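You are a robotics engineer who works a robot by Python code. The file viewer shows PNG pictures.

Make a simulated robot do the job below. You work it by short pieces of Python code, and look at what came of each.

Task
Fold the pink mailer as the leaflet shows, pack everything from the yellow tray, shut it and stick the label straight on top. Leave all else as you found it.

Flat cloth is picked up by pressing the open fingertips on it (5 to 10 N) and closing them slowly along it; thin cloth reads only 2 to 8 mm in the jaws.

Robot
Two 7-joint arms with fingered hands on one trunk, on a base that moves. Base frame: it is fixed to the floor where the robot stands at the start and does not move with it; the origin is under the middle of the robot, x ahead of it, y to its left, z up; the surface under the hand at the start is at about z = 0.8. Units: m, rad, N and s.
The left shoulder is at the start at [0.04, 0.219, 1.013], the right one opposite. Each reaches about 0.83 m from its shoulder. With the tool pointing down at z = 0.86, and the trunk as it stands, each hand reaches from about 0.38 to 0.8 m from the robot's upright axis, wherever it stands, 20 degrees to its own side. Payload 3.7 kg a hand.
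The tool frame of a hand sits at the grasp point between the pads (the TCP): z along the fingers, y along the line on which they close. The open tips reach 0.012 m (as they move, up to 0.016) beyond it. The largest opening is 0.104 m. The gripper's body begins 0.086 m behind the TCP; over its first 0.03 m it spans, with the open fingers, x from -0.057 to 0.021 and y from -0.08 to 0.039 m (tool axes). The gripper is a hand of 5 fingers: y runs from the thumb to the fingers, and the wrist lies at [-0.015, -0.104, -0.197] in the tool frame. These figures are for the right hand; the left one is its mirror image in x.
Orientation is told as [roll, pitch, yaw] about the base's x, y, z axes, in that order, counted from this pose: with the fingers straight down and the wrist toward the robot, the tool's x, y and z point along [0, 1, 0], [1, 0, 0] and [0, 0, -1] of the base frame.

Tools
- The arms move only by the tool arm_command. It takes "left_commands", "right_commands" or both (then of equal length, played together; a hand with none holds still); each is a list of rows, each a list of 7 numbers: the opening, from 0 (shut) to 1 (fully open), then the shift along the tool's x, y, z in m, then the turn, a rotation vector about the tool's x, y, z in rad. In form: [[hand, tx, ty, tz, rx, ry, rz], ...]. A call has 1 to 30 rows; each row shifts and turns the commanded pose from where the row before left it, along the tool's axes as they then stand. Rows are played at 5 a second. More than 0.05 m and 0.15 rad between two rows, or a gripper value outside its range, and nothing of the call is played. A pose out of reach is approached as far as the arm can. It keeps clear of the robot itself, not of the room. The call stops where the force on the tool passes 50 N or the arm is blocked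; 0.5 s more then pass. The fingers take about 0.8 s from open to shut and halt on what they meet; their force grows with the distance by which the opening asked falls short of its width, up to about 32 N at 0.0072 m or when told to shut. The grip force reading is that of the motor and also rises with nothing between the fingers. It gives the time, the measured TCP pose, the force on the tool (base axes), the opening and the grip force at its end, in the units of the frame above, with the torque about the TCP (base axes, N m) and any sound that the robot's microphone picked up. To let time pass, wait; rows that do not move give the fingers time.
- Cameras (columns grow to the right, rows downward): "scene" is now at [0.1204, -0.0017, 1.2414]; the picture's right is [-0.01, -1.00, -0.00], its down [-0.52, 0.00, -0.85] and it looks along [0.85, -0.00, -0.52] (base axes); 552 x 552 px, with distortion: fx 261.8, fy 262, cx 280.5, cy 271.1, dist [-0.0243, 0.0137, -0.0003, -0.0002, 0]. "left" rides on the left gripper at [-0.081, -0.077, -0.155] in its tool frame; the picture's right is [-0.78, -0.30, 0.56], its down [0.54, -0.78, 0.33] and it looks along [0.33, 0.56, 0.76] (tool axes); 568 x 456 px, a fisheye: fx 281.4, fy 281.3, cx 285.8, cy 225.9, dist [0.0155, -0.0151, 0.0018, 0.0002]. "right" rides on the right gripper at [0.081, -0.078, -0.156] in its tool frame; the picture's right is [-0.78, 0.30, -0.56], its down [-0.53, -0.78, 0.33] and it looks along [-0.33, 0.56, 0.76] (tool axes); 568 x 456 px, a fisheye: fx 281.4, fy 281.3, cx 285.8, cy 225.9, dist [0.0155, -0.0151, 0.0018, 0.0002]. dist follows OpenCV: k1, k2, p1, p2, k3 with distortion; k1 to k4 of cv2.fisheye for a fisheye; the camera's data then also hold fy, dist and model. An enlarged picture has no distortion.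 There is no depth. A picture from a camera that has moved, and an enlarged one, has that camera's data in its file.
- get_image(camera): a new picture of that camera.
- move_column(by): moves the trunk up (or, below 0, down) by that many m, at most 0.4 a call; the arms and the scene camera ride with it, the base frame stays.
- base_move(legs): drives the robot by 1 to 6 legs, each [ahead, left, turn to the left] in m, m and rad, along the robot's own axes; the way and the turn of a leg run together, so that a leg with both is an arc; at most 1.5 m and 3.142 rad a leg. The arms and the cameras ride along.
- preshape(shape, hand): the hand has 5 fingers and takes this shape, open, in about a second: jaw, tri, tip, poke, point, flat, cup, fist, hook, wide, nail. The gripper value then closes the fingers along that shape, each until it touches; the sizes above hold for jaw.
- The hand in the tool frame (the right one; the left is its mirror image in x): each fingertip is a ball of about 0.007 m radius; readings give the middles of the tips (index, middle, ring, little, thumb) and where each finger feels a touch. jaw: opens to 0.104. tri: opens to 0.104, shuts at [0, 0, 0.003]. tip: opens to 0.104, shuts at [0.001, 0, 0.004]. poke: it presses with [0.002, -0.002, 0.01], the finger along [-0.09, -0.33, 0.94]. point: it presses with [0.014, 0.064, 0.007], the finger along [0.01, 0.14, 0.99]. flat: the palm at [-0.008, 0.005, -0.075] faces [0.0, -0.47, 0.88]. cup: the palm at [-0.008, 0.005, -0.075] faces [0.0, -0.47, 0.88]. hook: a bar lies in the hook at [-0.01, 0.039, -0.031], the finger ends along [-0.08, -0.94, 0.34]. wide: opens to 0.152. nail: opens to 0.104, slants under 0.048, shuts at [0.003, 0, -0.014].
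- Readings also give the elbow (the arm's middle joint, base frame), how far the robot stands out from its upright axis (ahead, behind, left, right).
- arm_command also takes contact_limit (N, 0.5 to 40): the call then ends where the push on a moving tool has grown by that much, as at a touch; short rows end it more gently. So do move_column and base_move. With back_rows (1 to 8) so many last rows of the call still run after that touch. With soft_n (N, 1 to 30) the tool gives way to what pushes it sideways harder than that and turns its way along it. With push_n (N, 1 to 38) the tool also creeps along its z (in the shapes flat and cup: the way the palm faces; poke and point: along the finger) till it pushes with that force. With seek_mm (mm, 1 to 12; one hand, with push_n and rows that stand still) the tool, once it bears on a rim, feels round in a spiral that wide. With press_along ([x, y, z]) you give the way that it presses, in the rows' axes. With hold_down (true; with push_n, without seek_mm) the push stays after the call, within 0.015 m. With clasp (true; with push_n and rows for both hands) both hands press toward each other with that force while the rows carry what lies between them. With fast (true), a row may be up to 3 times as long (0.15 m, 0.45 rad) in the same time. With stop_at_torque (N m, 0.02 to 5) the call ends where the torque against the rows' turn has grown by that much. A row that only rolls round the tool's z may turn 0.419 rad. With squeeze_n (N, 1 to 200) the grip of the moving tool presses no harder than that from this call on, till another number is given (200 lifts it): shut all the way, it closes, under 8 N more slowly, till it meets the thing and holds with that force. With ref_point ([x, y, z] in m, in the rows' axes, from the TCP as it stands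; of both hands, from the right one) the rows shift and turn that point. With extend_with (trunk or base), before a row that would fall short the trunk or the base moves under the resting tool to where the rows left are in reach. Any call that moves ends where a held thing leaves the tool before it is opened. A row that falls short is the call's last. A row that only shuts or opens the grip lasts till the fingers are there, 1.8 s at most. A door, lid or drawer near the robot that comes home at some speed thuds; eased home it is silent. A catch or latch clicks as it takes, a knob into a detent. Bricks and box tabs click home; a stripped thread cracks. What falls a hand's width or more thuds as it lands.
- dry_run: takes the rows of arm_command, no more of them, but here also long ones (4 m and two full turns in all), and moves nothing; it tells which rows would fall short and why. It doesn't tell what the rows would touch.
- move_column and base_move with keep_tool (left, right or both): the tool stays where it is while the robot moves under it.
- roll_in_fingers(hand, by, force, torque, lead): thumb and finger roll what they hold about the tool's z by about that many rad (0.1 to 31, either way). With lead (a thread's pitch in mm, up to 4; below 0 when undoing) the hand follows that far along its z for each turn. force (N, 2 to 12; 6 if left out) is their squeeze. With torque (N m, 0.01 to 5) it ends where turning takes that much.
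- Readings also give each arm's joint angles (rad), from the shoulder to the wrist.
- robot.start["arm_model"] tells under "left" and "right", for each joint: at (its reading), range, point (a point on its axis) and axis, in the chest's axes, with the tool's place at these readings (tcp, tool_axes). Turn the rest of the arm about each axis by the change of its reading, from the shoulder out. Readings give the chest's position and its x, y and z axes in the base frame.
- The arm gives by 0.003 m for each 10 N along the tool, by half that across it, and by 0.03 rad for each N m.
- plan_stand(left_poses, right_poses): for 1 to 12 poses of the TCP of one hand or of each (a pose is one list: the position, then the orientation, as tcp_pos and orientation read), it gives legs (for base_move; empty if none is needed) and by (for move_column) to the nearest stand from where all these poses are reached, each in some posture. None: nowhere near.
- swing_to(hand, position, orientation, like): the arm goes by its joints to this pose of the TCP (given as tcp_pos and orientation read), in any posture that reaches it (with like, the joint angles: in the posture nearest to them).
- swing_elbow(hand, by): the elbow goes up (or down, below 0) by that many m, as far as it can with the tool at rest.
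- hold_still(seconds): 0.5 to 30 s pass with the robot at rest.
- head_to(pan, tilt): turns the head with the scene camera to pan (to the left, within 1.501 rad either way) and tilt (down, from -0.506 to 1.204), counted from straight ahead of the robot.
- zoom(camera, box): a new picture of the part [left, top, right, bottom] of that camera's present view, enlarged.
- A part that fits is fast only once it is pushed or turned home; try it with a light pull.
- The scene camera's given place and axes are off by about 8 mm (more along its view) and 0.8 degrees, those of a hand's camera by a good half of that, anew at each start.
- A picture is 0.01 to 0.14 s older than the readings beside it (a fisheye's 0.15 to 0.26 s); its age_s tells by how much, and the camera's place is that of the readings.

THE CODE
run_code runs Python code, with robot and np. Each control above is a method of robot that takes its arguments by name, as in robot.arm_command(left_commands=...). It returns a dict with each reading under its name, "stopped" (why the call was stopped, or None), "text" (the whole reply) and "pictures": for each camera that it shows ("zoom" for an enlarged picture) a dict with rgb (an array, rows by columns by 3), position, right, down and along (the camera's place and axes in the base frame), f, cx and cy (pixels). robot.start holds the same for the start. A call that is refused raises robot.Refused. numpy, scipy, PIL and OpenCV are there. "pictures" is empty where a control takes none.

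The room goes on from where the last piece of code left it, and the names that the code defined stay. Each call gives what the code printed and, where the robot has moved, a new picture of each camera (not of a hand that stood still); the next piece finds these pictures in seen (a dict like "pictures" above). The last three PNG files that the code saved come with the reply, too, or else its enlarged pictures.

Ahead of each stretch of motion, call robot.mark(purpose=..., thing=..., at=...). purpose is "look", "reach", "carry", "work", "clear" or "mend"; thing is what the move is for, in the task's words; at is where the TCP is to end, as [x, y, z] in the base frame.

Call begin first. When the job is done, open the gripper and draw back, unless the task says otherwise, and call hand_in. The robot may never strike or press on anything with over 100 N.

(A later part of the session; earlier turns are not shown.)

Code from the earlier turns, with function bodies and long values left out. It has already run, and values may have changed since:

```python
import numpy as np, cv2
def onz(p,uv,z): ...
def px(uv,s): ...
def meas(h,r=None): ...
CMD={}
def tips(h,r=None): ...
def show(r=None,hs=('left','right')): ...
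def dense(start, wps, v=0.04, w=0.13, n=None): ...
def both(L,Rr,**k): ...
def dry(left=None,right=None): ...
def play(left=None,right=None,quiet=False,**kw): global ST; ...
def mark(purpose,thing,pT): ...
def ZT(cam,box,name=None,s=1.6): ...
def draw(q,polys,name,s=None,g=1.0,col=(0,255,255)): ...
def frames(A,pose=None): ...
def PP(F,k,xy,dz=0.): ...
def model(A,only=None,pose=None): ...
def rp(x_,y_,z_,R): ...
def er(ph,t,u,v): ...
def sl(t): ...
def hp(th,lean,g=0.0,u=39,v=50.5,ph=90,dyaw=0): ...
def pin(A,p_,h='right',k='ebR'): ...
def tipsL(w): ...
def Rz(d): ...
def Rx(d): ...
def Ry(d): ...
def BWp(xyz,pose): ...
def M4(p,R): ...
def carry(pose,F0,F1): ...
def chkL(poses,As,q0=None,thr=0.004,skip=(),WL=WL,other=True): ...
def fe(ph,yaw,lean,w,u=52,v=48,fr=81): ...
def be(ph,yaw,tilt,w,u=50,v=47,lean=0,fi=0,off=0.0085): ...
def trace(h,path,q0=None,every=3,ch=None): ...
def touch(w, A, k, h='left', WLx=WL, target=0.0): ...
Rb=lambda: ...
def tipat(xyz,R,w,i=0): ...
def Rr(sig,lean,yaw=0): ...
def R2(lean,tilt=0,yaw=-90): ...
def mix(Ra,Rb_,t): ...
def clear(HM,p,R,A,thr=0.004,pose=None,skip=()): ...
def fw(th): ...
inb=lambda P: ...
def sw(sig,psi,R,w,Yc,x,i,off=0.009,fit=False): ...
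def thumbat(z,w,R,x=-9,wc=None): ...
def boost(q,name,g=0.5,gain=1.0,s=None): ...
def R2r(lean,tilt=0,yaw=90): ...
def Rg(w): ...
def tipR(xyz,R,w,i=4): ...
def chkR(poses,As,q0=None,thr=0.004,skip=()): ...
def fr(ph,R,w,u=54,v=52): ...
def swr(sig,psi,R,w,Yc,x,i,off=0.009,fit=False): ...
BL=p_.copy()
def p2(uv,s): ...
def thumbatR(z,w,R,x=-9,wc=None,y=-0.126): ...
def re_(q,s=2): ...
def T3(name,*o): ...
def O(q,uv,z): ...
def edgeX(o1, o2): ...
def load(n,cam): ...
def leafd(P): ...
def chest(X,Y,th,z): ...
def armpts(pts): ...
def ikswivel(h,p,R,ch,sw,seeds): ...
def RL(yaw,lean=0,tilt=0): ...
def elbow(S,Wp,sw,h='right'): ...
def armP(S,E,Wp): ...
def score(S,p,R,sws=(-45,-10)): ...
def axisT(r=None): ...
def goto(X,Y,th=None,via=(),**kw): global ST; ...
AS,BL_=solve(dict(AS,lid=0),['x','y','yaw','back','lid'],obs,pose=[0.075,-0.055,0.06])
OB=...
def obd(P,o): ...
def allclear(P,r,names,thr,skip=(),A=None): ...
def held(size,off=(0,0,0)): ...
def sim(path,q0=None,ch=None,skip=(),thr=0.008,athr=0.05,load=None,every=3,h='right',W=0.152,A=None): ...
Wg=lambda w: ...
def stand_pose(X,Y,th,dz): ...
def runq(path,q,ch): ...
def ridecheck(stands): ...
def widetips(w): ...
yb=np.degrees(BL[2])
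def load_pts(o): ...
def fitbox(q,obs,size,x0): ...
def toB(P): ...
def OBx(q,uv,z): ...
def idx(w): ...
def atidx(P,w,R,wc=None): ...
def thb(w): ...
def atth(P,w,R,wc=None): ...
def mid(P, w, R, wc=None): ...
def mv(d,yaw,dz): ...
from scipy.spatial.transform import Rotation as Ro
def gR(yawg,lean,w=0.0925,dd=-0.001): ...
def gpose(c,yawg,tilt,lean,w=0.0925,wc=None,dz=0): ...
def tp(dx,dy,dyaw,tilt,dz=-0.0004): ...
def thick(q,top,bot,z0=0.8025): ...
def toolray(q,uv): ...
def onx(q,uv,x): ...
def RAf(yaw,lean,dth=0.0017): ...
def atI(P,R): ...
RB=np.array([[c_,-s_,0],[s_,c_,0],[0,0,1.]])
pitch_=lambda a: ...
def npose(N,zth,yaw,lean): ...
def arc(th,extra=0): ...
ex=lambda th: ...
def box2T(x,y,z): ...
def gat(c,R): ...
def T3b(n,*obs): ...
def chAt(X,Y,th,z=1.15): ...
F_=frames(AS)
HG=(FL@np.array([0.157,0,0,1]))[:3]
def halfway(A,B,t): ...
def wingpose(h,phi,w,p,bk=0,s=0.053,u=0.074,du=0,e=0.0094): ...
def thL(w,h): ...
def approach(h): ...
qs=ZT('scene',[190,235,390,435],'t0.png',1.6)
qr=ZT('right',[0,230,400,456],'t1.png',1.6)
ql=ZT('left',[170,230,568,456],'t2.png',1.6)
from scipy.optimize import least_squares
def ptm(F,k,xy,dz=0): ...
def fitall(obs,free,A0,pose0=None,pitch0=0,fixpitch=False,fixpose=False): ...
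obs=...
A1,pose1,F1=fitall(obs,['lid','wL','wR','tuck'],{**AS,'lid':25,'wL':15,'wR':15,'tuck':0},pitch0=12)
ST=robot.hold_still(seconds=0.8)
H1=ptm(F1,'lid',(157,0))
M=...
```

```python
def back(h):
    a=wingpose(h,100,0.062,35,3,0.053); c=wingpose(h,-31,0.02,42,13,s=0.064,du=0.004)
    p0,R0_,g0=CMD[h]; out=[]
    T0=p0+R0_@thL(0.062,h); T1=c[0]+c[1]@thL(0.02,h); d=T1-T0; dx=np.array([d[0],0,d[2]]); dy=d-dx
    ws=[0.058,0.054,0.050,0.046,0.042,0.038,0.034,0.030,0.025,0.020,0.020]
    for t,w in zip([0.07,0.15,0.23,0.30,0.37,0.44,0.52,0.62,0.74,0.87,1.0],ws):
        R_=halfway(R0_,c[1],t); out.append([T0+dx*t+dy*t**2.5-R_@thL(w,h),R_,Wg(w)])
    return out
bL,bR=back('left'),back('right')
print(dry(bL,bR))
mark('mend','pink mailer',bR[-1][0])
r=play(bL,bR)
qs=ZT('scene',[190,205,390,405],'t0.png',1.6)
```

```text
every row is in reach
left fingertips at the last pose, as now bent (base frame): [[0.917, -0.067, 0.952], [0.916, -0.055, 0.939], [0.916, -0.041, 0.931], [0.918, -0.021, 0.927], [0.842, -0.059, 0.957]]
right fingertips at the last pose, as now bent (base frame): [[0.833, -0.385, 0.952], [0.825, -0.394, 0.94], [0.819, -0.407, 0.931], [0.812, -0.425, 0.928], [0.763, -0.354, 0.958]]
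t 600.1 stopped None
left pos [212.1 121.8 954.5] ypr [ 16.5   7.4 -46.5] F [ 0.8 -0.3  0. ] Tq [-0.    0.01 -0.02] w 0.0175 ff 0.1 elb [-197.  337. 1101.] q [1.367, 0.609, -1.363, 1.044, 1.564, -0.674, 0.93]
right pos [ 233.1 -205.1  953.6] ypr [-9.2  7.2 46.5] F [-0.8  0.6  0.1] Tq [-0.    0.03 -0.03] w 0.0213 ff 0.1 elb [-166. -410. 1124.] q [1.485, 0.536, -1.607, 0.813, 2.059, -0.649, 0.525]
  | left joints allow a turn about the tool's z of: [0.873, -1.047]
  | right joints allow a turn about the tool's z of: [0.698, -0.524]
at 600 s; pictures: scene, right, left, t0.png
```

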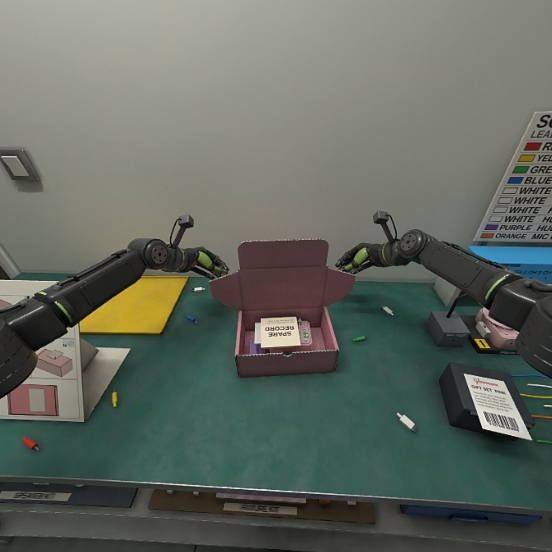

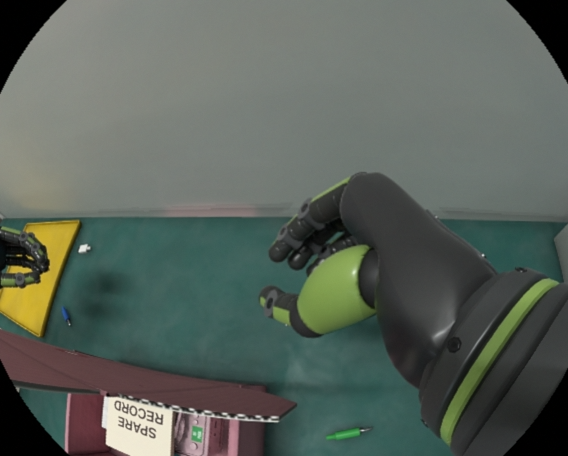

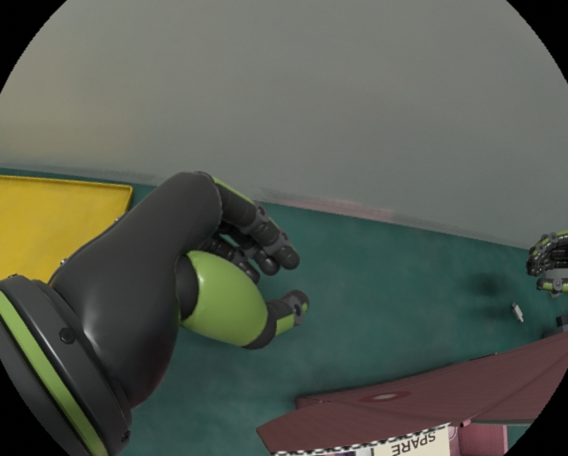

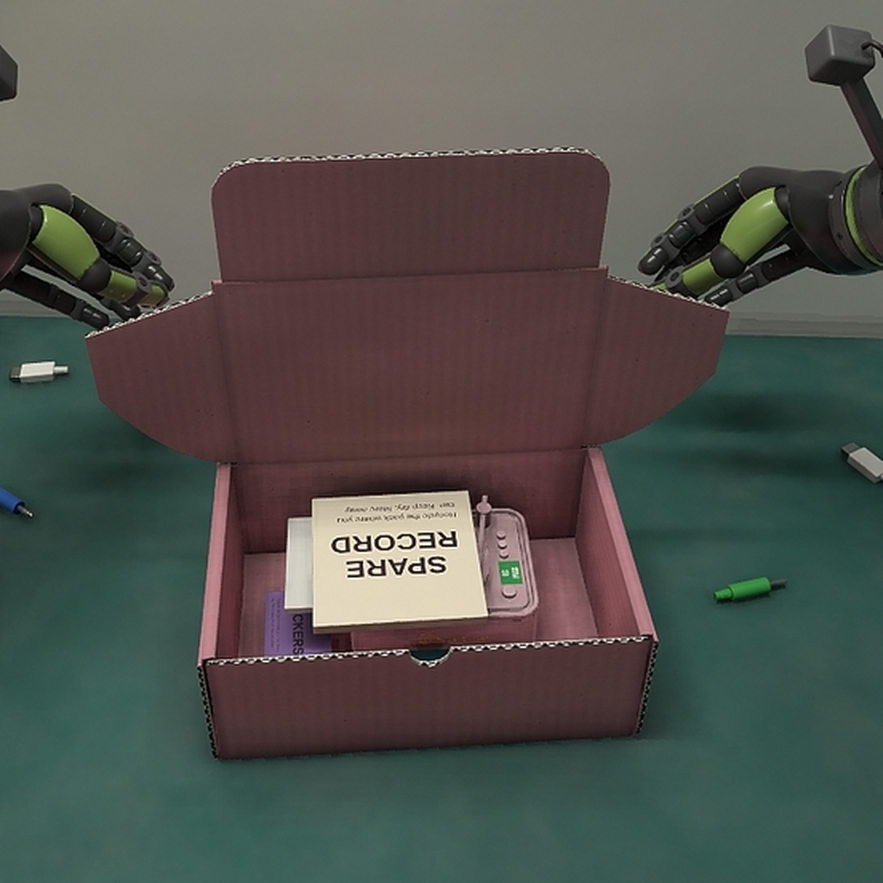

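```python
qr=ZT('right',[0,300,320,456],'t1.png',1.6)
ql=ZT('left',[240,300,568,456],'t2.png',1.6)
obs=[(qs,(205,663),'front',(-156.7,115.3)),(qs,(652,639),'front',(-156.7,-115.3)),(qs,(219,758),'front',(-74.2,115.3)),(qs,(638,735),'front',(-74.2,-115.3)),
(qs,(86,337),'wL',(268.4,180.5)),(qs,(728,308),'wR',(268.4,-180.5)),(qs,(213,282),'lid',(299.5,106.6)),(qs,(607,268),'lid',(299.5,-106.6)),(qs,(410,155),'tuck',(376,0)),(qs,(99,401),'wL',(219,180.5)),(qs,(716,370),'wR',(219,-180.5)),(qs,(217,463),'back',(157,115.3)),(qs,(601,447),'back',(157,-115.3))]
A2,pose2,F2=fitall(obs,['lid','wL','wR','tuck'],{**AS,'lid':10,'wL':10,'wR':10,'tuck':0},pitch0=0,fixpitch=True)
```

```text
pose [ 62.  -49.9   4.8] pitch -0.0 {'lid': 9.4, 'wL': 4.6, 'wR': 2.3, 'tuck': -2.2} res [2.  2.1 2.5 3.2 0.5 0.4 1.2 0.9 1.3 1.3 1.6 5.6 6. ]
at 600 s; pictures: t1.png, t2.png
```

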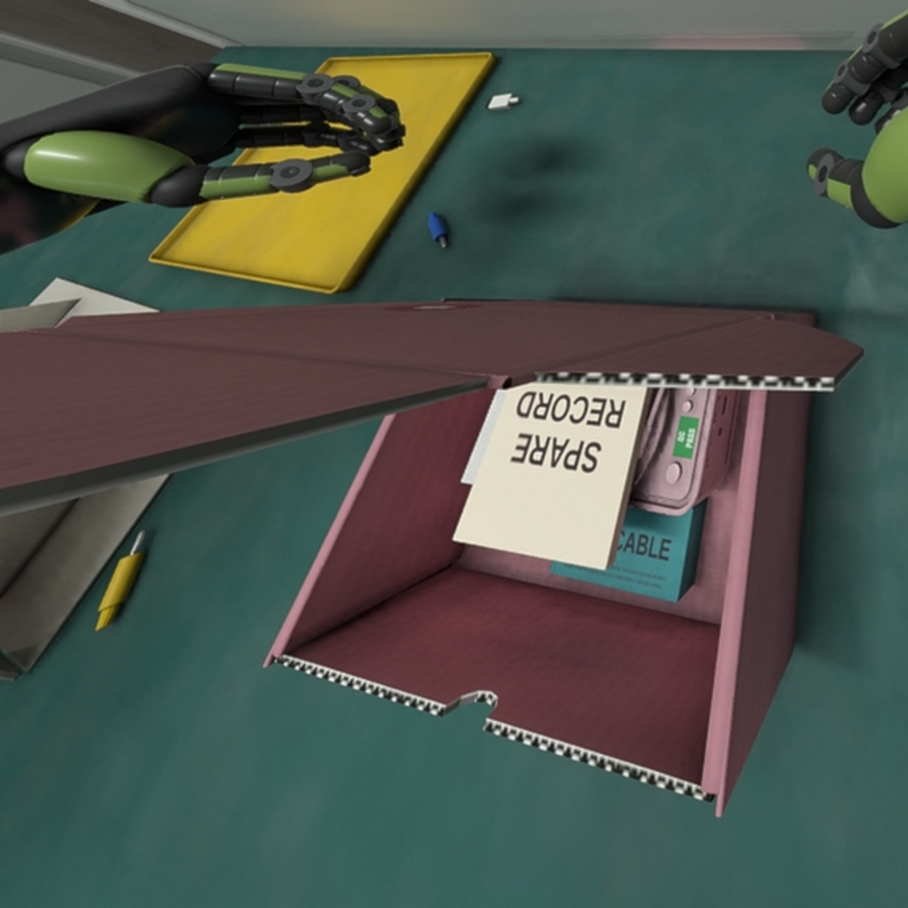

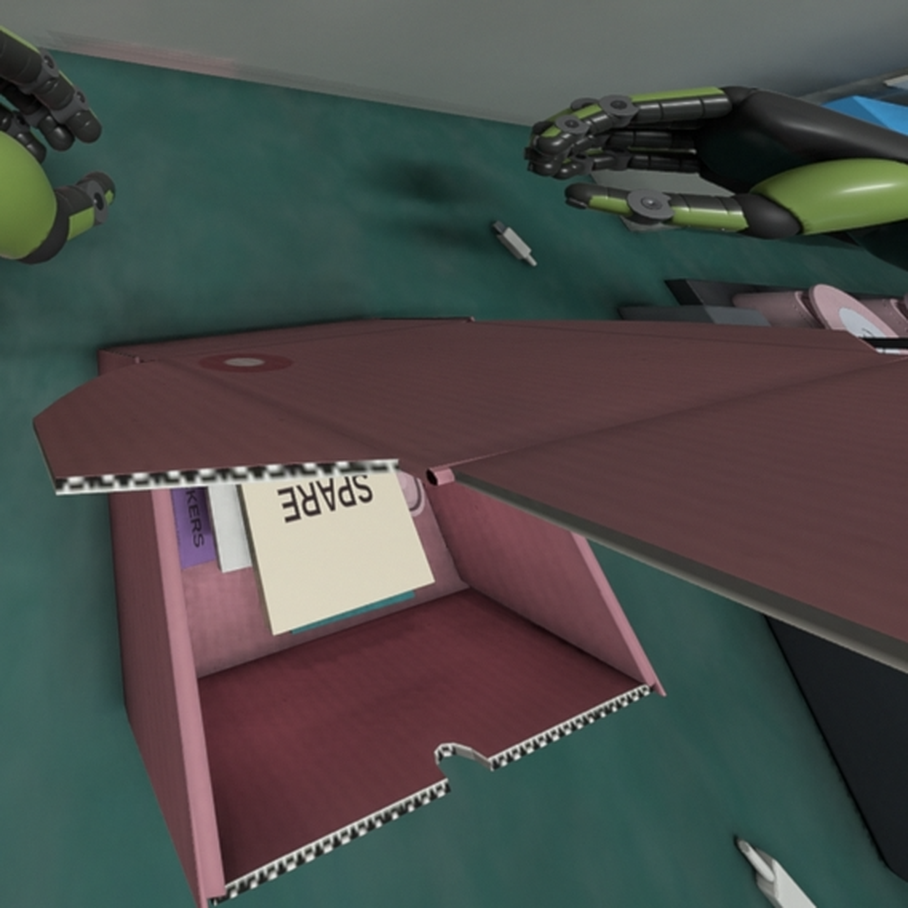

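```python
obs2=obs[:11]+[(qr,(833,384),'wR',(268.4,-180.5)),(qr,(863,350),'wR',(219,-180.5)),(qr,(505,381),'lid',(299.5,-106.6)),(qr,(714,797),'front',(-156.7,-115.3)),(qr,(276,658),'front',(-156.7,115.3)),(qr,(442,299),'back',(157,115.3)),
(ql,(57,486),'wL',(268.4,180.5)),(ql,(34,421),'wL',(219,180.5)),(ql,(433,477),'lid',(299.5,106.6)),(ql,(215,897),'front',(-156.7,115.3)),(ql,(654,686),'front',(-156.7,-115.3)),(ql,(472,319),'back',(157,-115.3))]
A2,pose2,F2=fitall(obs2,['lid','wL','wR','tuck','back','front'],{**AS,'lid':10,'wL':10,'wR':10,'tuck':0},pitch0=0,fixpitch=True)
draw(qs,model(A2,pose=pose2),'t0.png'); draw(qr,model(A2,pose=pose2),'t1.png'); draw(ql,model(A2,pose=pose2),'t2.png')
```

```text
pose [ 64.3 -49.5   5.1] pitch 0.0 {'lid': 6.6, 'wL': 2.6, 'wR': 2.6, 'tuck': -1.5, 'back': 88.2, 'front': 92.0} res [1.1 2.1 1.7 3.1 0.8 0.2 0.8 1.5 0.8 1.4 2.  2.4 2.5 4.7 2.3 2.6 4.9 1.2
 1.4 3.5 2.3 2.8 4. ]
at 600 s; pictures: t0.png, t1.png, t2.png
```

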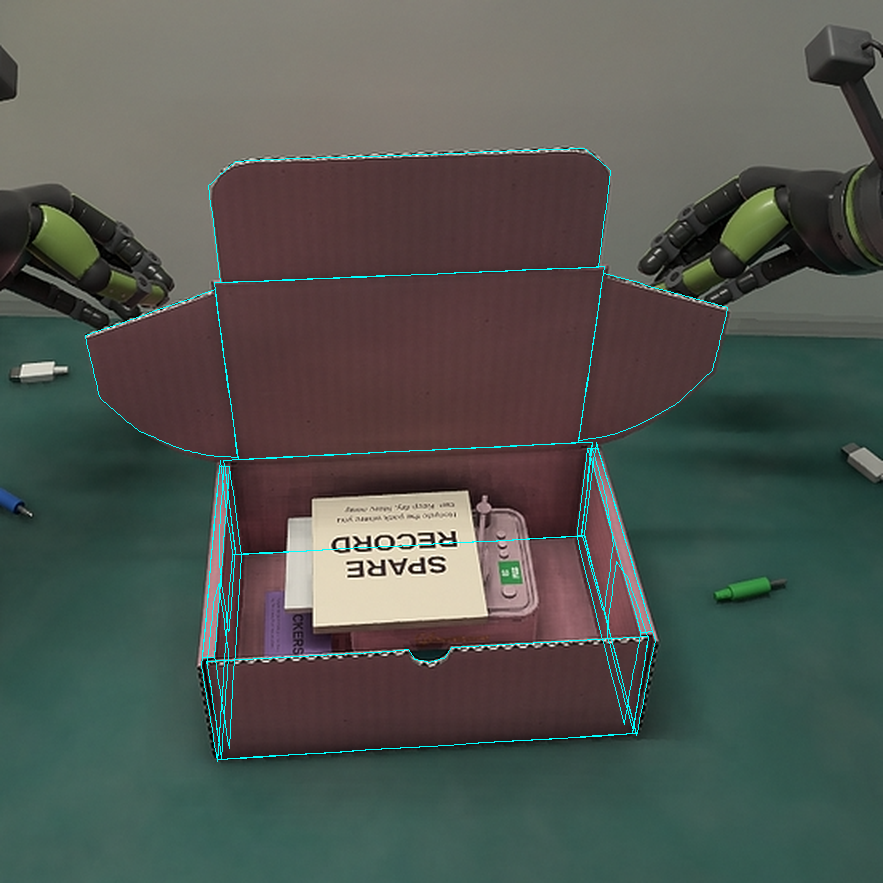

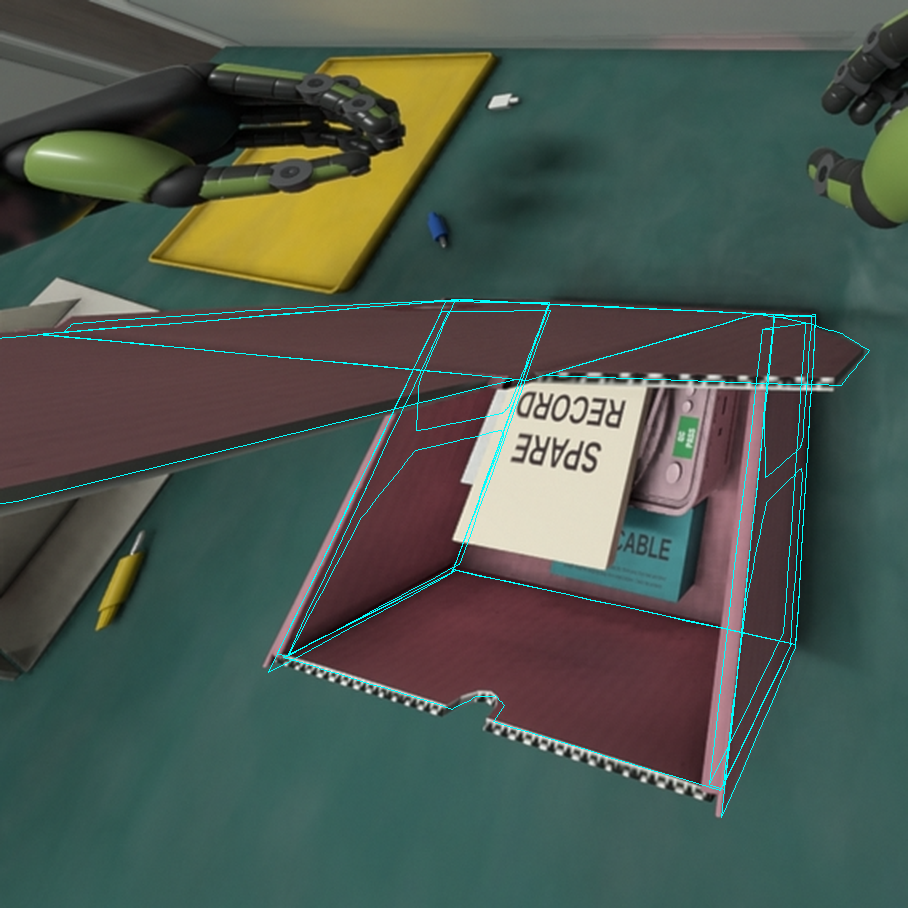

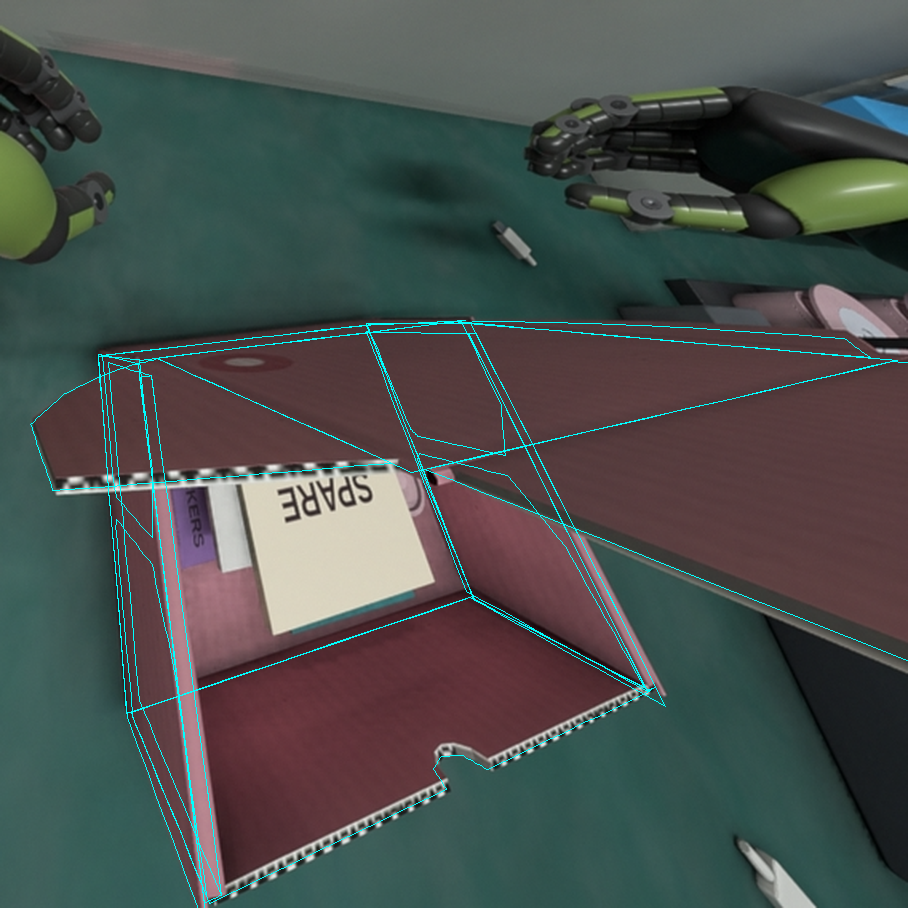

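```python
def setbox(A,pose):
    global AS,BL,yb,HG,yB,xB
    AS=dict(A); BL=np.array(pose); yb=np.degrees(BL[2]); F=frames(AS); HG=ptm(F,'lid',(157,0)); xB=Rz(yb)@np.array([1.,0,0]); yB=Rz(yb)@np.array([0,1.,0])
setbox(A2,pose2); print(HG,yb)
def box2T(x,y,z): return np.array([BL[0],BL[1],0])+Rz(yb)@np.array([x,y,0])+np.array([0,0,z])
for k,(c,sz) in {'record':((0.012,0.016,0.8575),(0.049,0.049,0.0033)),'guide':((0.017,0.033,0.8515),(0.035,0.047,0.0023))}.items(): OB[k]=(tuple(box2T(*c)),yb,sz)
ZU=np.array([0,0,1.])
def gA_(a): a=np.radians(a); return -xB*np.sin(a)+ZU*np.cos(a)
def nA_(a): a=np.radians(a); return -xB*np.cos(a)-ZU*np.sin(a)
def Aof(al,be=None,ph=None):
    A=dict(AS); A['lid']=al+90-AS['back']
    if be is not None: A['tuck']=be
    if ph is not None: A['wL']=A['wR']=ph
    return A
AL0=AS['lid']-90+AS['back']; print('alpha0',AL0)
PZ=np.array([0,0,0.0035])
def tuckpose(al,be,tilt,w,s=0.056,y=0.006):
    R=RL(yb,0,tilt); P=HG+0.1425*gA_(al)+s*gA_(al+be)+y*yB
    return [P-R@PZ,R,Wg(w)]
def wgrip(h,al,ph,m,w,p=54,s=0.052,u=0.100,back=0,din=0):
    sg=1 if h=='left' else -1; f=np.radians(ph); g=gA_(al); n=nA_(al)
    dv=sg*yB*np.cos(f)+n*np.sin(f); nw=n*np.cos(f)-sg*yB*np.sin(f)
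    P=HG+u*g+sg*(0.1066-din)*yB+s*dv
    z=-dv*np.cos(np.radians(p))-g*np.sin(np.radians(p)); m=np.radians(m)
    z2=z*np.cos(m)+nw*np.sin(m); y2=-nw*np.cos(m)+z*np.sin(m); R=np.c_[np.cross(y2,z2),y2,z2]
    return [P-R@PZ-z*back,R,Wg(w)]
def upw(h,d): return [CMD[h][0]+np.array(d),CMD[h][1],CMD[h][2]]
tR=[upw('right',(-0.01,0.0,0.07)),[tuckpose(AL0,-1.5,12,0.035,s=0.112,y=-0.10)[0]+np.array([0.03,0,0]),halfway(CMD['right'][1],RL(yb,0,12),0.6),Wg(0.035)],tuckpose(AL0,-1.5,12,0.045,s=0.106)]
tL=[upw('left',(-0.01,0.005,0.07)),wgrip('left',AL0,2.6,-4,0.05,back=0.06)]
pL,pR=both(tL,tR,v=0.035,w=0.13); print(len(pL))
print('L'); qL=sim(pL,h='left',every=4,thr=0.012,athr=0.03); print('R'); qR=sim(pR,every=3,thr=0.012,athr=0.03)
TK=[(AL0,-1.5,12),(7,3,21),(8,9,30),(6,20,40),(2,34,48),(-2,48,55),(-4,61,61),(-5,74,67),(-5,86,73),(-5,98,79),(-5,109,84)]
q_=qR
for al,be,ti in TK:
    print(al,be,end=' '); q_=sim([tuckpose(al,be,ti,0.003)],q0=q_,thr=0.015,athr=0.03,A=Aof(al,be),skip=('tuck',))
print(dry(pL,pR))
```

```text
[ 0.14091493 -0.04276733  0.88375709] 5.054062047580969
alpha0 4.751799787940712
10
L
0 [211 121 978] [ 1.41  0.62 -1.37  1.07  1.55 -0.71  0.97] e0 [-194  343 1111]   
4 [ 196  127 1027] [ 1.49  0.68 -1.37  1.18  1.51 -0.77  1.03] e0 [-203  360 1134]   
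8 [ 130  145 1034] [ 1.5   0.92 -1.41  1.6   1.27 -0.73  1.16] e0 [-255  415 1139]   
9 [ 107  151 1034] [ 1.49  1.   -1.41  1.72  1.2  -0.73  1.19] e0 [-274  429 1140]   
R
0 [ 229 -204  989] [ 1.55  0.56 -1.63  0.87  2.03 -0.68  0.6 ] e0 [-167 -415 1146]   
3 [ 200 -190 1087] [ 1.84  0.6  -1.77  1.1   1.82 -0.79  0.84] e0 [-181 -426 1221]   
6 [ 156 -135 1141] [ 2.08  0.49 -1.89  1.32  1.57 -0.92  1.04] e0 [-191 -396 1288]   
9 [ 122  -38 1135] [ 2.17  0.2  -1.96  1.36  1.41 -1.05  1.2 ] e0 [-183 -309 1322]   
4.751799787940712 -1.5 0 [ 125  -38 1085] [ 2.1   0.21 -2.01  1.42  1.3  -0.99  1.31] e0 [-172 -310 1304]   
7 3 0 [ 112  -39 1084] [ 2.11  0.25 -2.03  1.63  1.01 -1.02  1.59] e0 [-176 -325 1306]   
8 9 0 [ 103  -40 1081] [ 2.09  0.28 -2.04  1.77  0.74 -1.12  1.81] e0 [-174 -333 1299]   
6 20 0 [  99  -40 1078] [ 2.05  0.28 -2.08  1.87  0.47 -1.25  1.98] e0 [-167 -333 1285]   
2 34 0 [ 100  -40 1074] [ 1.99  0.26 -2.13  1.9   0.27 -1.36  2.09] e0 [-159 -327 1270]   
-2 48 0 [ 102  -40 1067] [ 1.94  0.23 -2.18  1.9   0.1  -1.47  2.17] e0 [-152 -319 1253]   
-4 61 0 [ 100  -40 1058] [ 1.88  0.2  -2.23  1.89 -0.03 -1.57  2.23] e0 [-145 -310 1237]   
-5 74 0 [  97  -41 1047] [ 1.82  0.16 -2.29  1.85 -0.15 -1.68  2.28] e0 [-139 -299 1217]   
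-5 86 0 [  94  -41 1035] [ 1.76  0.12 -2.34  1.8  -0.26 -1.78  2.32] e0 [-134 -287 1196]   
-5 98 0 [  94  -41 1023] [ 1.69  0.08 -2.4   1.72 -0.35 -1.86  2.36] e0 [-132 -274 1174]   
-5 109 0 [  95  -41 1013] [ 1.62  0.04 -2.44  1.62 -0.42 -1.92  2.39] e0 [-131 -263 1153]   
every row is in reach
left fingertips at the last pose, as now bent (base frame): [[0.798, -0.004, 1.037], [0.807, 0.008, 1.028], [0.814, 0.022, 1.02], [0.817, 0.041, 1.021], [0.788, 0.004, 1.036]]
right fingertips at the last pose, as now bent (base frame): [[0.763, -0.18, 1.134], [0.76, -0.197, 1.135], [0.754, -0.212, 1.138], [0.751, -0.226, 1.151], [0.73, -0.178, 1.13]]
at 600 s; pictures: scene
```

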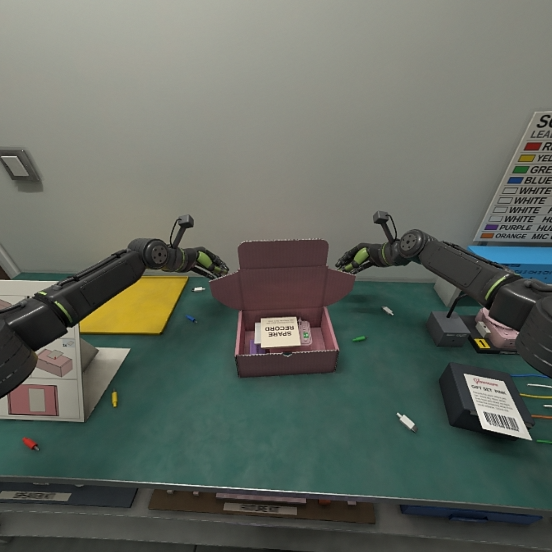

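```python
tk=[tuckpose(al,be,ti,0.0) for al,be,ti in TK]
print(dry(None,pR+tk))
# with a lower elbow
for q0_ in ([1.5,0.5,-1.0,1.3,1.0,-0.9,0.6],):
    q_=np.array(q0_)
    for al,be,ti in [TK[0],TK[0],TK[4],TK[7],TK[-1]]:
        q_=sim([tuckpose(al,be,ti,0.003)],q0=q_,thr=0.015,athr=0.03,A=Aof(al,be),skip=('tuck',))
```

```text
every row is in reach
right fingertips at the last pose, as now bent (base frame): [[0.725, -0.171, 1.029], [0.721, -0.187, 1.03], [0.714, -0.202, 1.029], [0.699, -0.214, 1.034], [0.718, -0.175, 0.996]]
0 [ 125  -38 1085] [ 1.58  0.23 -1.24  1.42  0.78 -1.47  1.02] e0 [-135 -317 1162]   
0 [ 125  -38 1085] [ 1.58  0.23 -1.24  1.42  0.78 -1.47  1.02] e0 [-135 -317 1162]   
0 [ 100  -40 1074] [ 1.37  0.39 -1.42  1.9  -0.05 -1.44  1.43] e0 [-151 -364 1094]   
0 [  97  -41 1047] [ 1.25  0.39 -1.61  1.85 -0.59 -1.44  1.68] e0 [-162 -365 1056]   
0 [  95  -41 1013] [ 1.16  0.32 -1.78  1.62 -1.01 -1.53  1.95] e0 [-168 -345 1024]
at 600 s; pictures: scene
```

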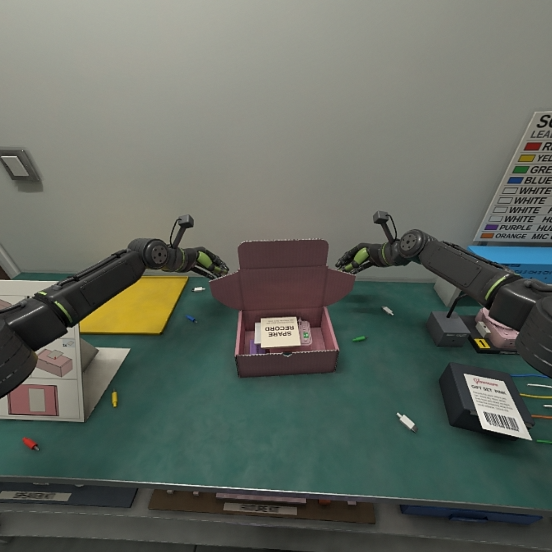

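```python
mark('reach','pink mailer',tuckpose(AL0,-1.5,12,0.045)[0])
r=play(pL,pR)
print(tips('right'))
ql=ZT('left',[200,60,568,456],None,1.6); qr=ZT('right',[100,130,400,430],None,1.6)
draw(ql,model(AS),'t2.png'); draw(qr,model(AS),'t1.png')
```

```text
t 602.8 stopped None
left pos [ 107.4  150.9 1032.9] ypr [  9.9  -8.  -36.5] F [-0.5 -0.3 -0.6] Tq [-0.01  0.01  0.  ] w 0.0487 ff 0.1 elb [-279.  428. 1144.] q [1.527, 0.998, -1.449, 1.717, 1.218, -0.717, 1.194]
right pos [ 123.   -40.6 1136. ] ypr [  5.1 -12.1  -0.2] F [0.7 0.1 0.3] Tq [0.01 0.03 0.01] w 0.0443 ff 0.1 elb [-192. -308. 1330.] q [2.203, 0.192, -2.011, 1.356, 1.452, -1.012, 1.196]
  | left joints allow a turn about the tool's z of: [0.349, -2.443]
  | right joints allow a turn about the tool's z of: [1.222, -1.571]
[[ 0.15217194 -0.03196576  1.13820251]
 [ 0.15426318 -0.04884565  1.1387907 ]
 [ 0.1542054  -0.0646017   1.14220885]
 [ 0.15486248 -0.08036843  1.15467955]
 [ 0.09412212 -0.04334449  1.12637785]]
at 603 s; pictures: scene, right, left, t2.png, t1.png
```

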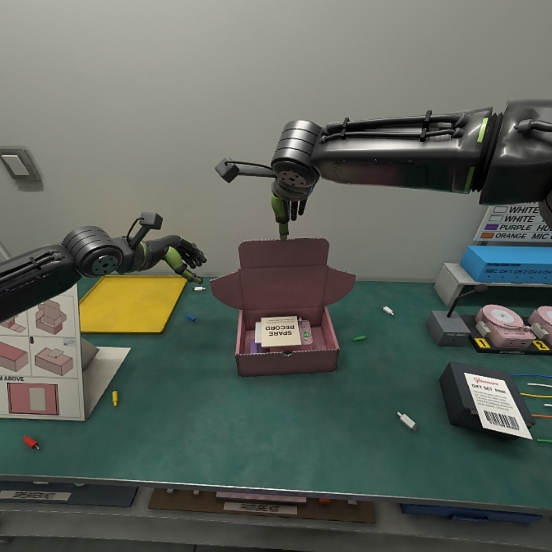

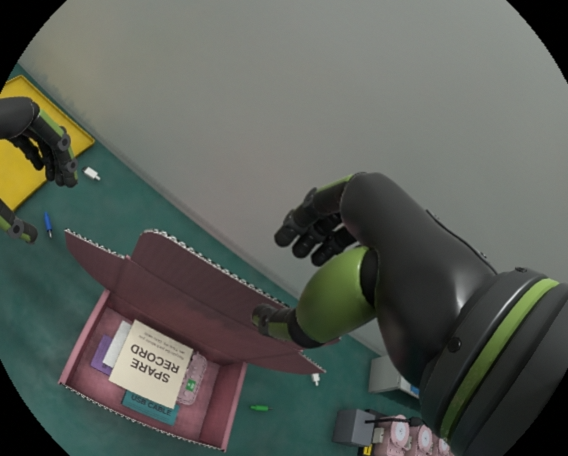

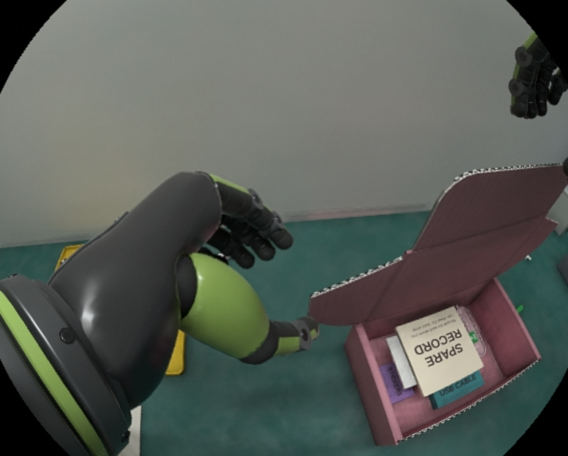

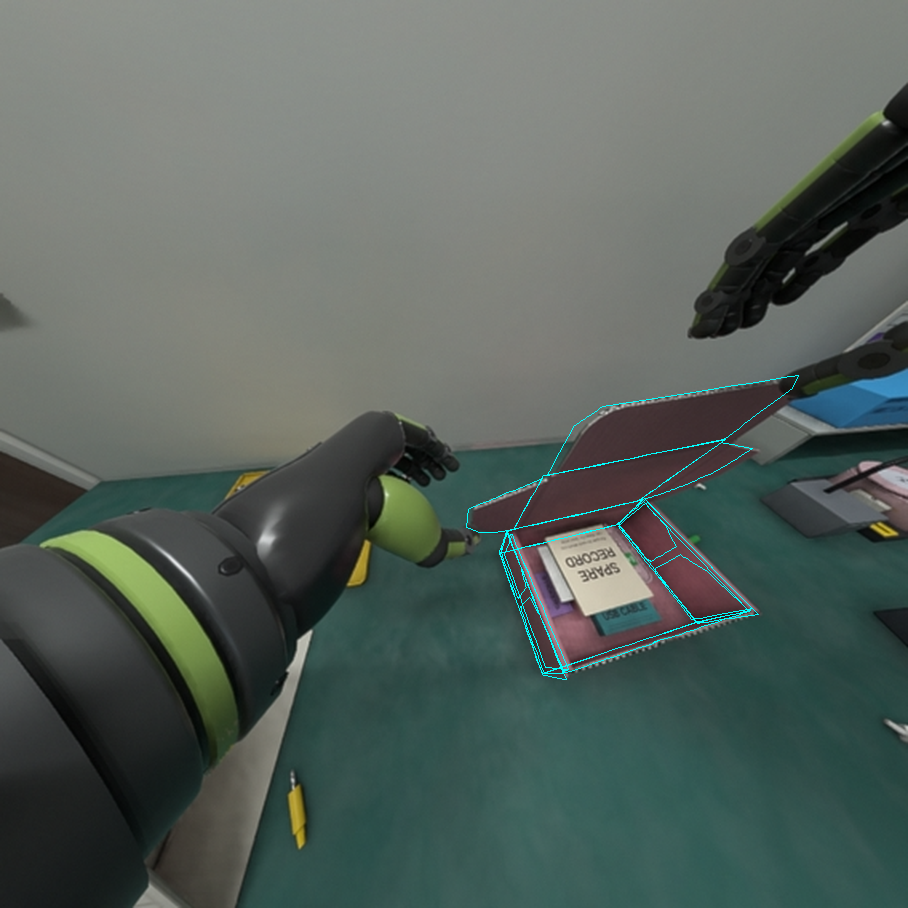

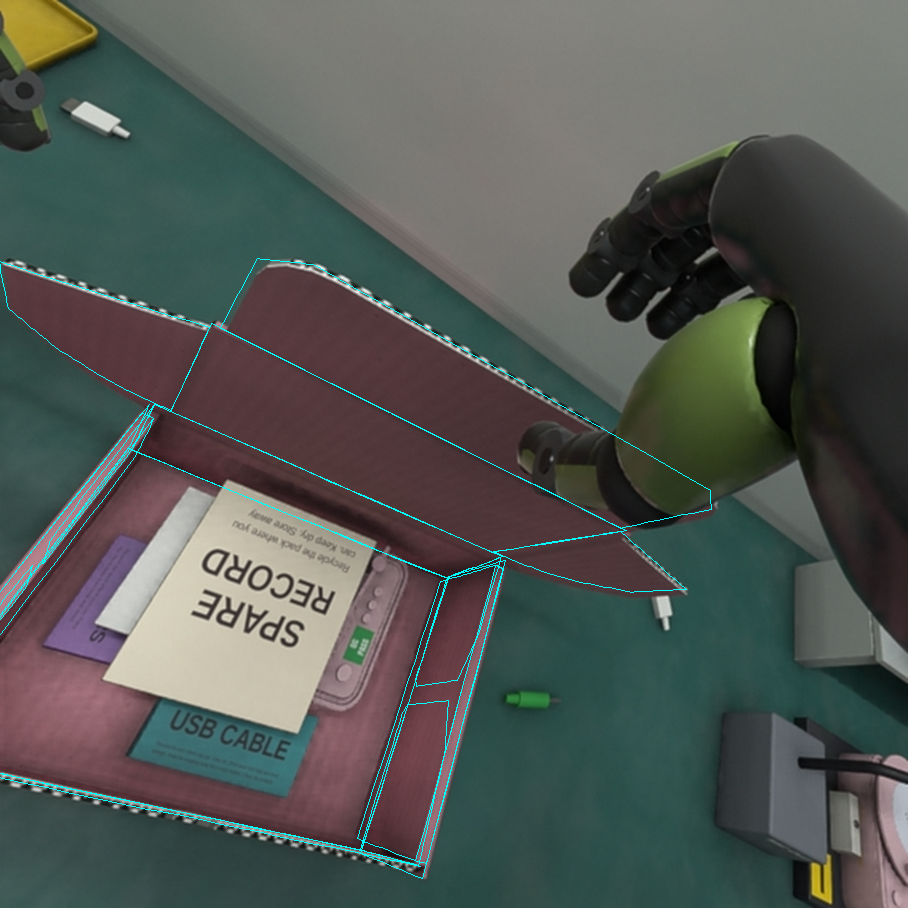

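```python
d1=[tuckpose(AL0,-1.5,12,0.04,s=0.088),tuckpose(AL0,-1.5,11,0.03,s=0.07),tuckpose(AL0,-1.5,10,0.02,s=0.058)]
cl=tuckpose(AL0,-1.5,10,0.0,s=0.058)
r=play(None,d1+[cl,cl],squeeze_n=25)
print(tips('right'))
TK=[(6.5,2,19),(8,8,28),(7,16,36),(5,25,43),(2,35,49),(-1,46,54),(-3,57,59)]
tk=[tuckpose(al,be,ti,0.0,s=0.058) for al,be,ti in TK]
if r['stopped'] is None:
    mark('work','pink mailer',tuckpose(-5,109,84,0)[0])
    r=play(None,dense(CMD['right'],tk,0.01,0.11))
print(tips('right'))
qs=ZT('scene',[190,205,390,405],'t0.png',1.6); ql=ZT('left',[330,120,568,456],'t2.png',1.6)
```

```text
t 606.3 stopped None
right pos [ 125.1  -40.3 1086. ] ypr [  5.6 -10.1  -0.4] F [1.  0.8 0.2] Tq [-0.03  0.02  0.18] w 0.0 ff 25.4 elb [-180. -307. 1310.] q [2.138, 0.185, -2.051, 1.381, 1.407, -0.965, 1.248]
  | left_mean force: [-0.04, 0.0, 0.09]
  | right_mean force: [-0.31, -0.82, 0.02]
  | right_touch: [[0.0045, 0.0008, 0.0025], [-0.0112, -0.0016, 0.0026], [-0.0267, -0.0012, 0.0004], [-0.0418, -0.0009, -0.0121], [0.0004, -0.0029, 0.0023]]
  | right joints allow a turn about the tool's z of: [1.222, -1.571]
[[ 0.13028033 -0.03567692  1.08381825]
 [ 0.13108717 -0.0514759   1.08339252]
 [ 0.13139133 -0.06669171  1.08714976]
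 [ 0.13052094 -0.0821679   1.09871997]
 [ 0.11762937 -0.04113066  1.08221202]]
t 608.3 stopped None
right pos [  96.3  -41.  1068.4] ypr [  6.5 -59.3  -1.3] F [-1.3 -1.8  7.3] Tq [-0.37  0.04  0.09] w 0.0 ff 24.5 elb [-156. -319. 1245.] q [1.92, 0.223, -2.201, 1.911, 0.019, -1.531, 2.185]
  | right_touch: [[0.0051, 0.0008, 0.0021], [-0.0112, 0.0001, 0.0021], [-0.0268, -0.0007, -0.0007], [-0.0437, 0.0003, -0.0117], [-0.0011, -0.0017, 0.0036]]
  | right joints allow a turn about the tool's z of: [1.396, -4.014]
[[ 0.10112213 -0.0363901   1.071157  ]
 [ 0.10192407 -0.05227917  1.07174389]
 [ 0.10044967 -0.06758089  1.0721227 ]
 [ 0.09390665 -0.08538931  1.0794969 ]
 [ 0.0942645  -0.04246926  1.06130374]]
at 608 s; pictures: scene, right, t0.png, t2.png
```

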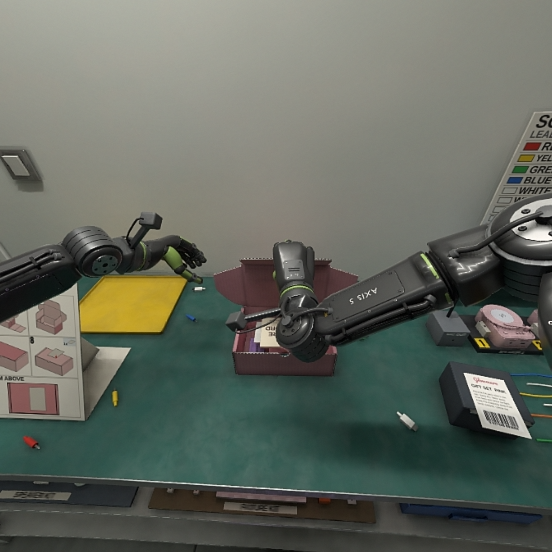

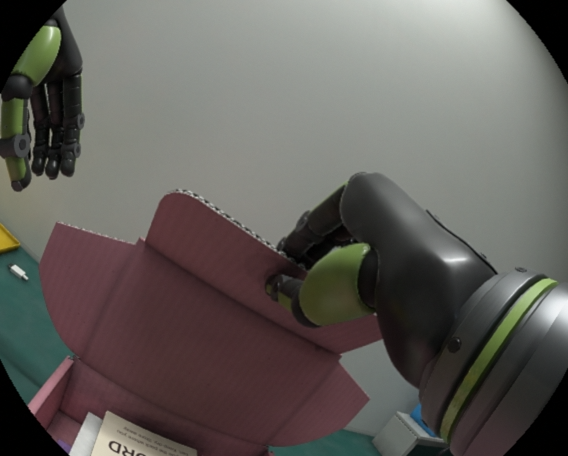

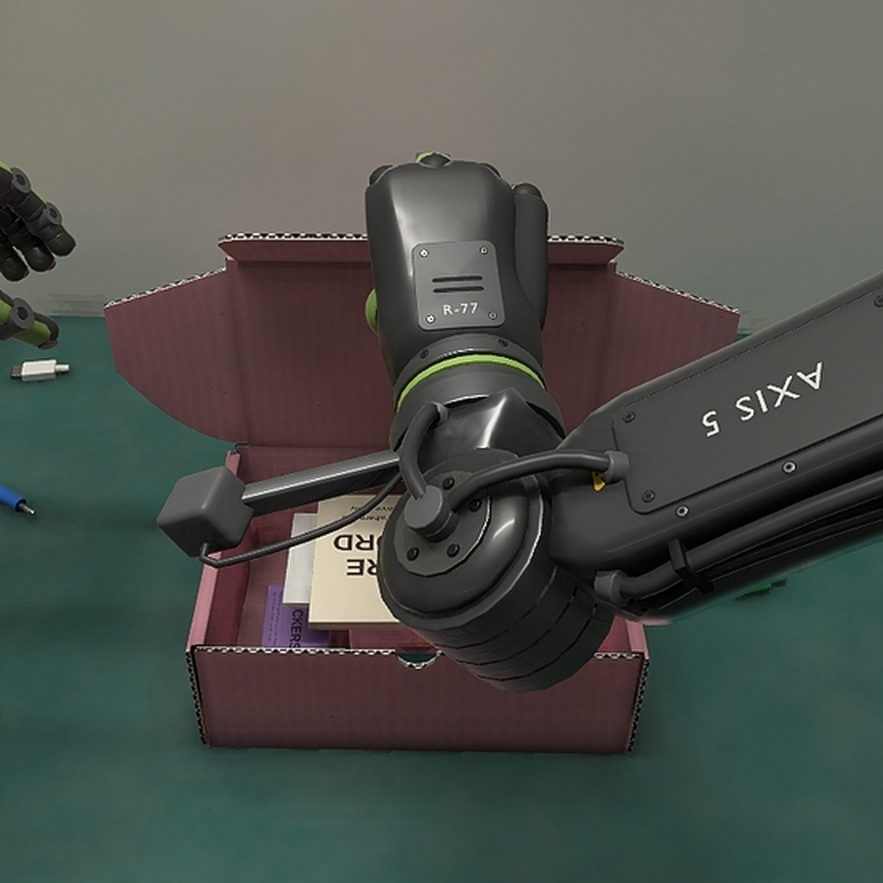

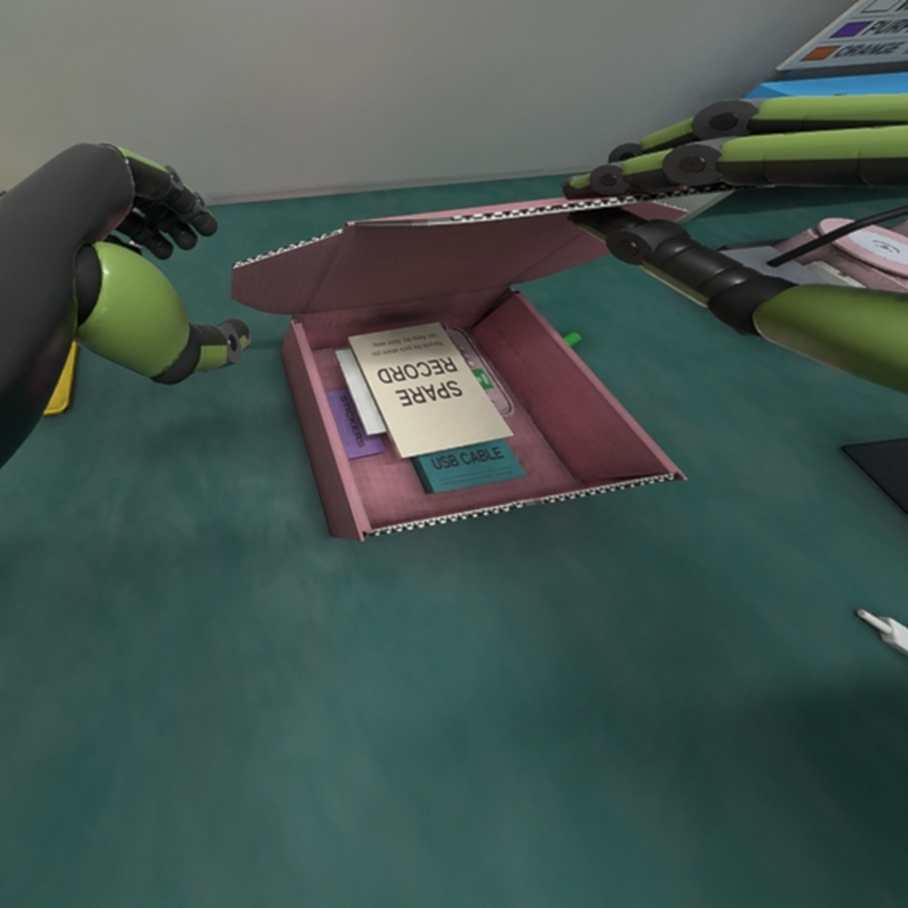

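```python
qr=ZT('right',[0,170,400,456],'t1.png',1.6)
obs=[(qs,(192,649),'front',(-156.7,115.3)),(qs,(643,655),'front',(-156.7,-115.3)),(qs,(208,745),'front',(-74.2,115.3)),(qs,(628,752),'front',(-74.2,-115.3)),
(qs,(105,305),'wL',(268.4,180.5)),(qs,(740,312),'wR',(268.4,-180.5)),(qs,(226,262),'lid',(299.5,106.6)),(qs,(615,264),'lid',(299.5,-106.6)),(qs,(116,368),'wL',(219,180.5)),
(ql,(233,266),'wL',(268.4,180.5)),(ql,(347,223),'lid',(299.5,106.6)),(ql,(366,534),'front',(-156.7,115.3)),(ql,(680,476),'front',(-156.7,-115.3)),(qs,(245,237),'tuck',(376,88)),(qs,(600,238),'tuck',(376,-88)),(ql,(460,219),'tuck',(376,88))]
A3,pose3,F3=fitall(obs,['lid','wL','wR','tuck'],Aof(-3,57),pitch0=0)
pm,Rm=meas('right')[:2]; print('grip on tuck',(np.linalg.inv(F3['tuck'])@np.r_[pm+Rm@PZ,1])[:3]-[0.2995,0,0])
```

```text
pose [ 59.9 -48.8   0.1] pitch -0.3 {'lid': 1.8, 'wL': 0.1, 'wR': 0.0, 'tuck': 45.6} res [2.2 0.8 1.8 2.  0.5 0.5 1.7 0.4 3.2 2.6 3.  1.2 1.8 3.  2.  4.6]
grip on tuck [ 0.05628406  0.00805284 -0.0020665 ]
at 608 s; pictures: t1.png
```

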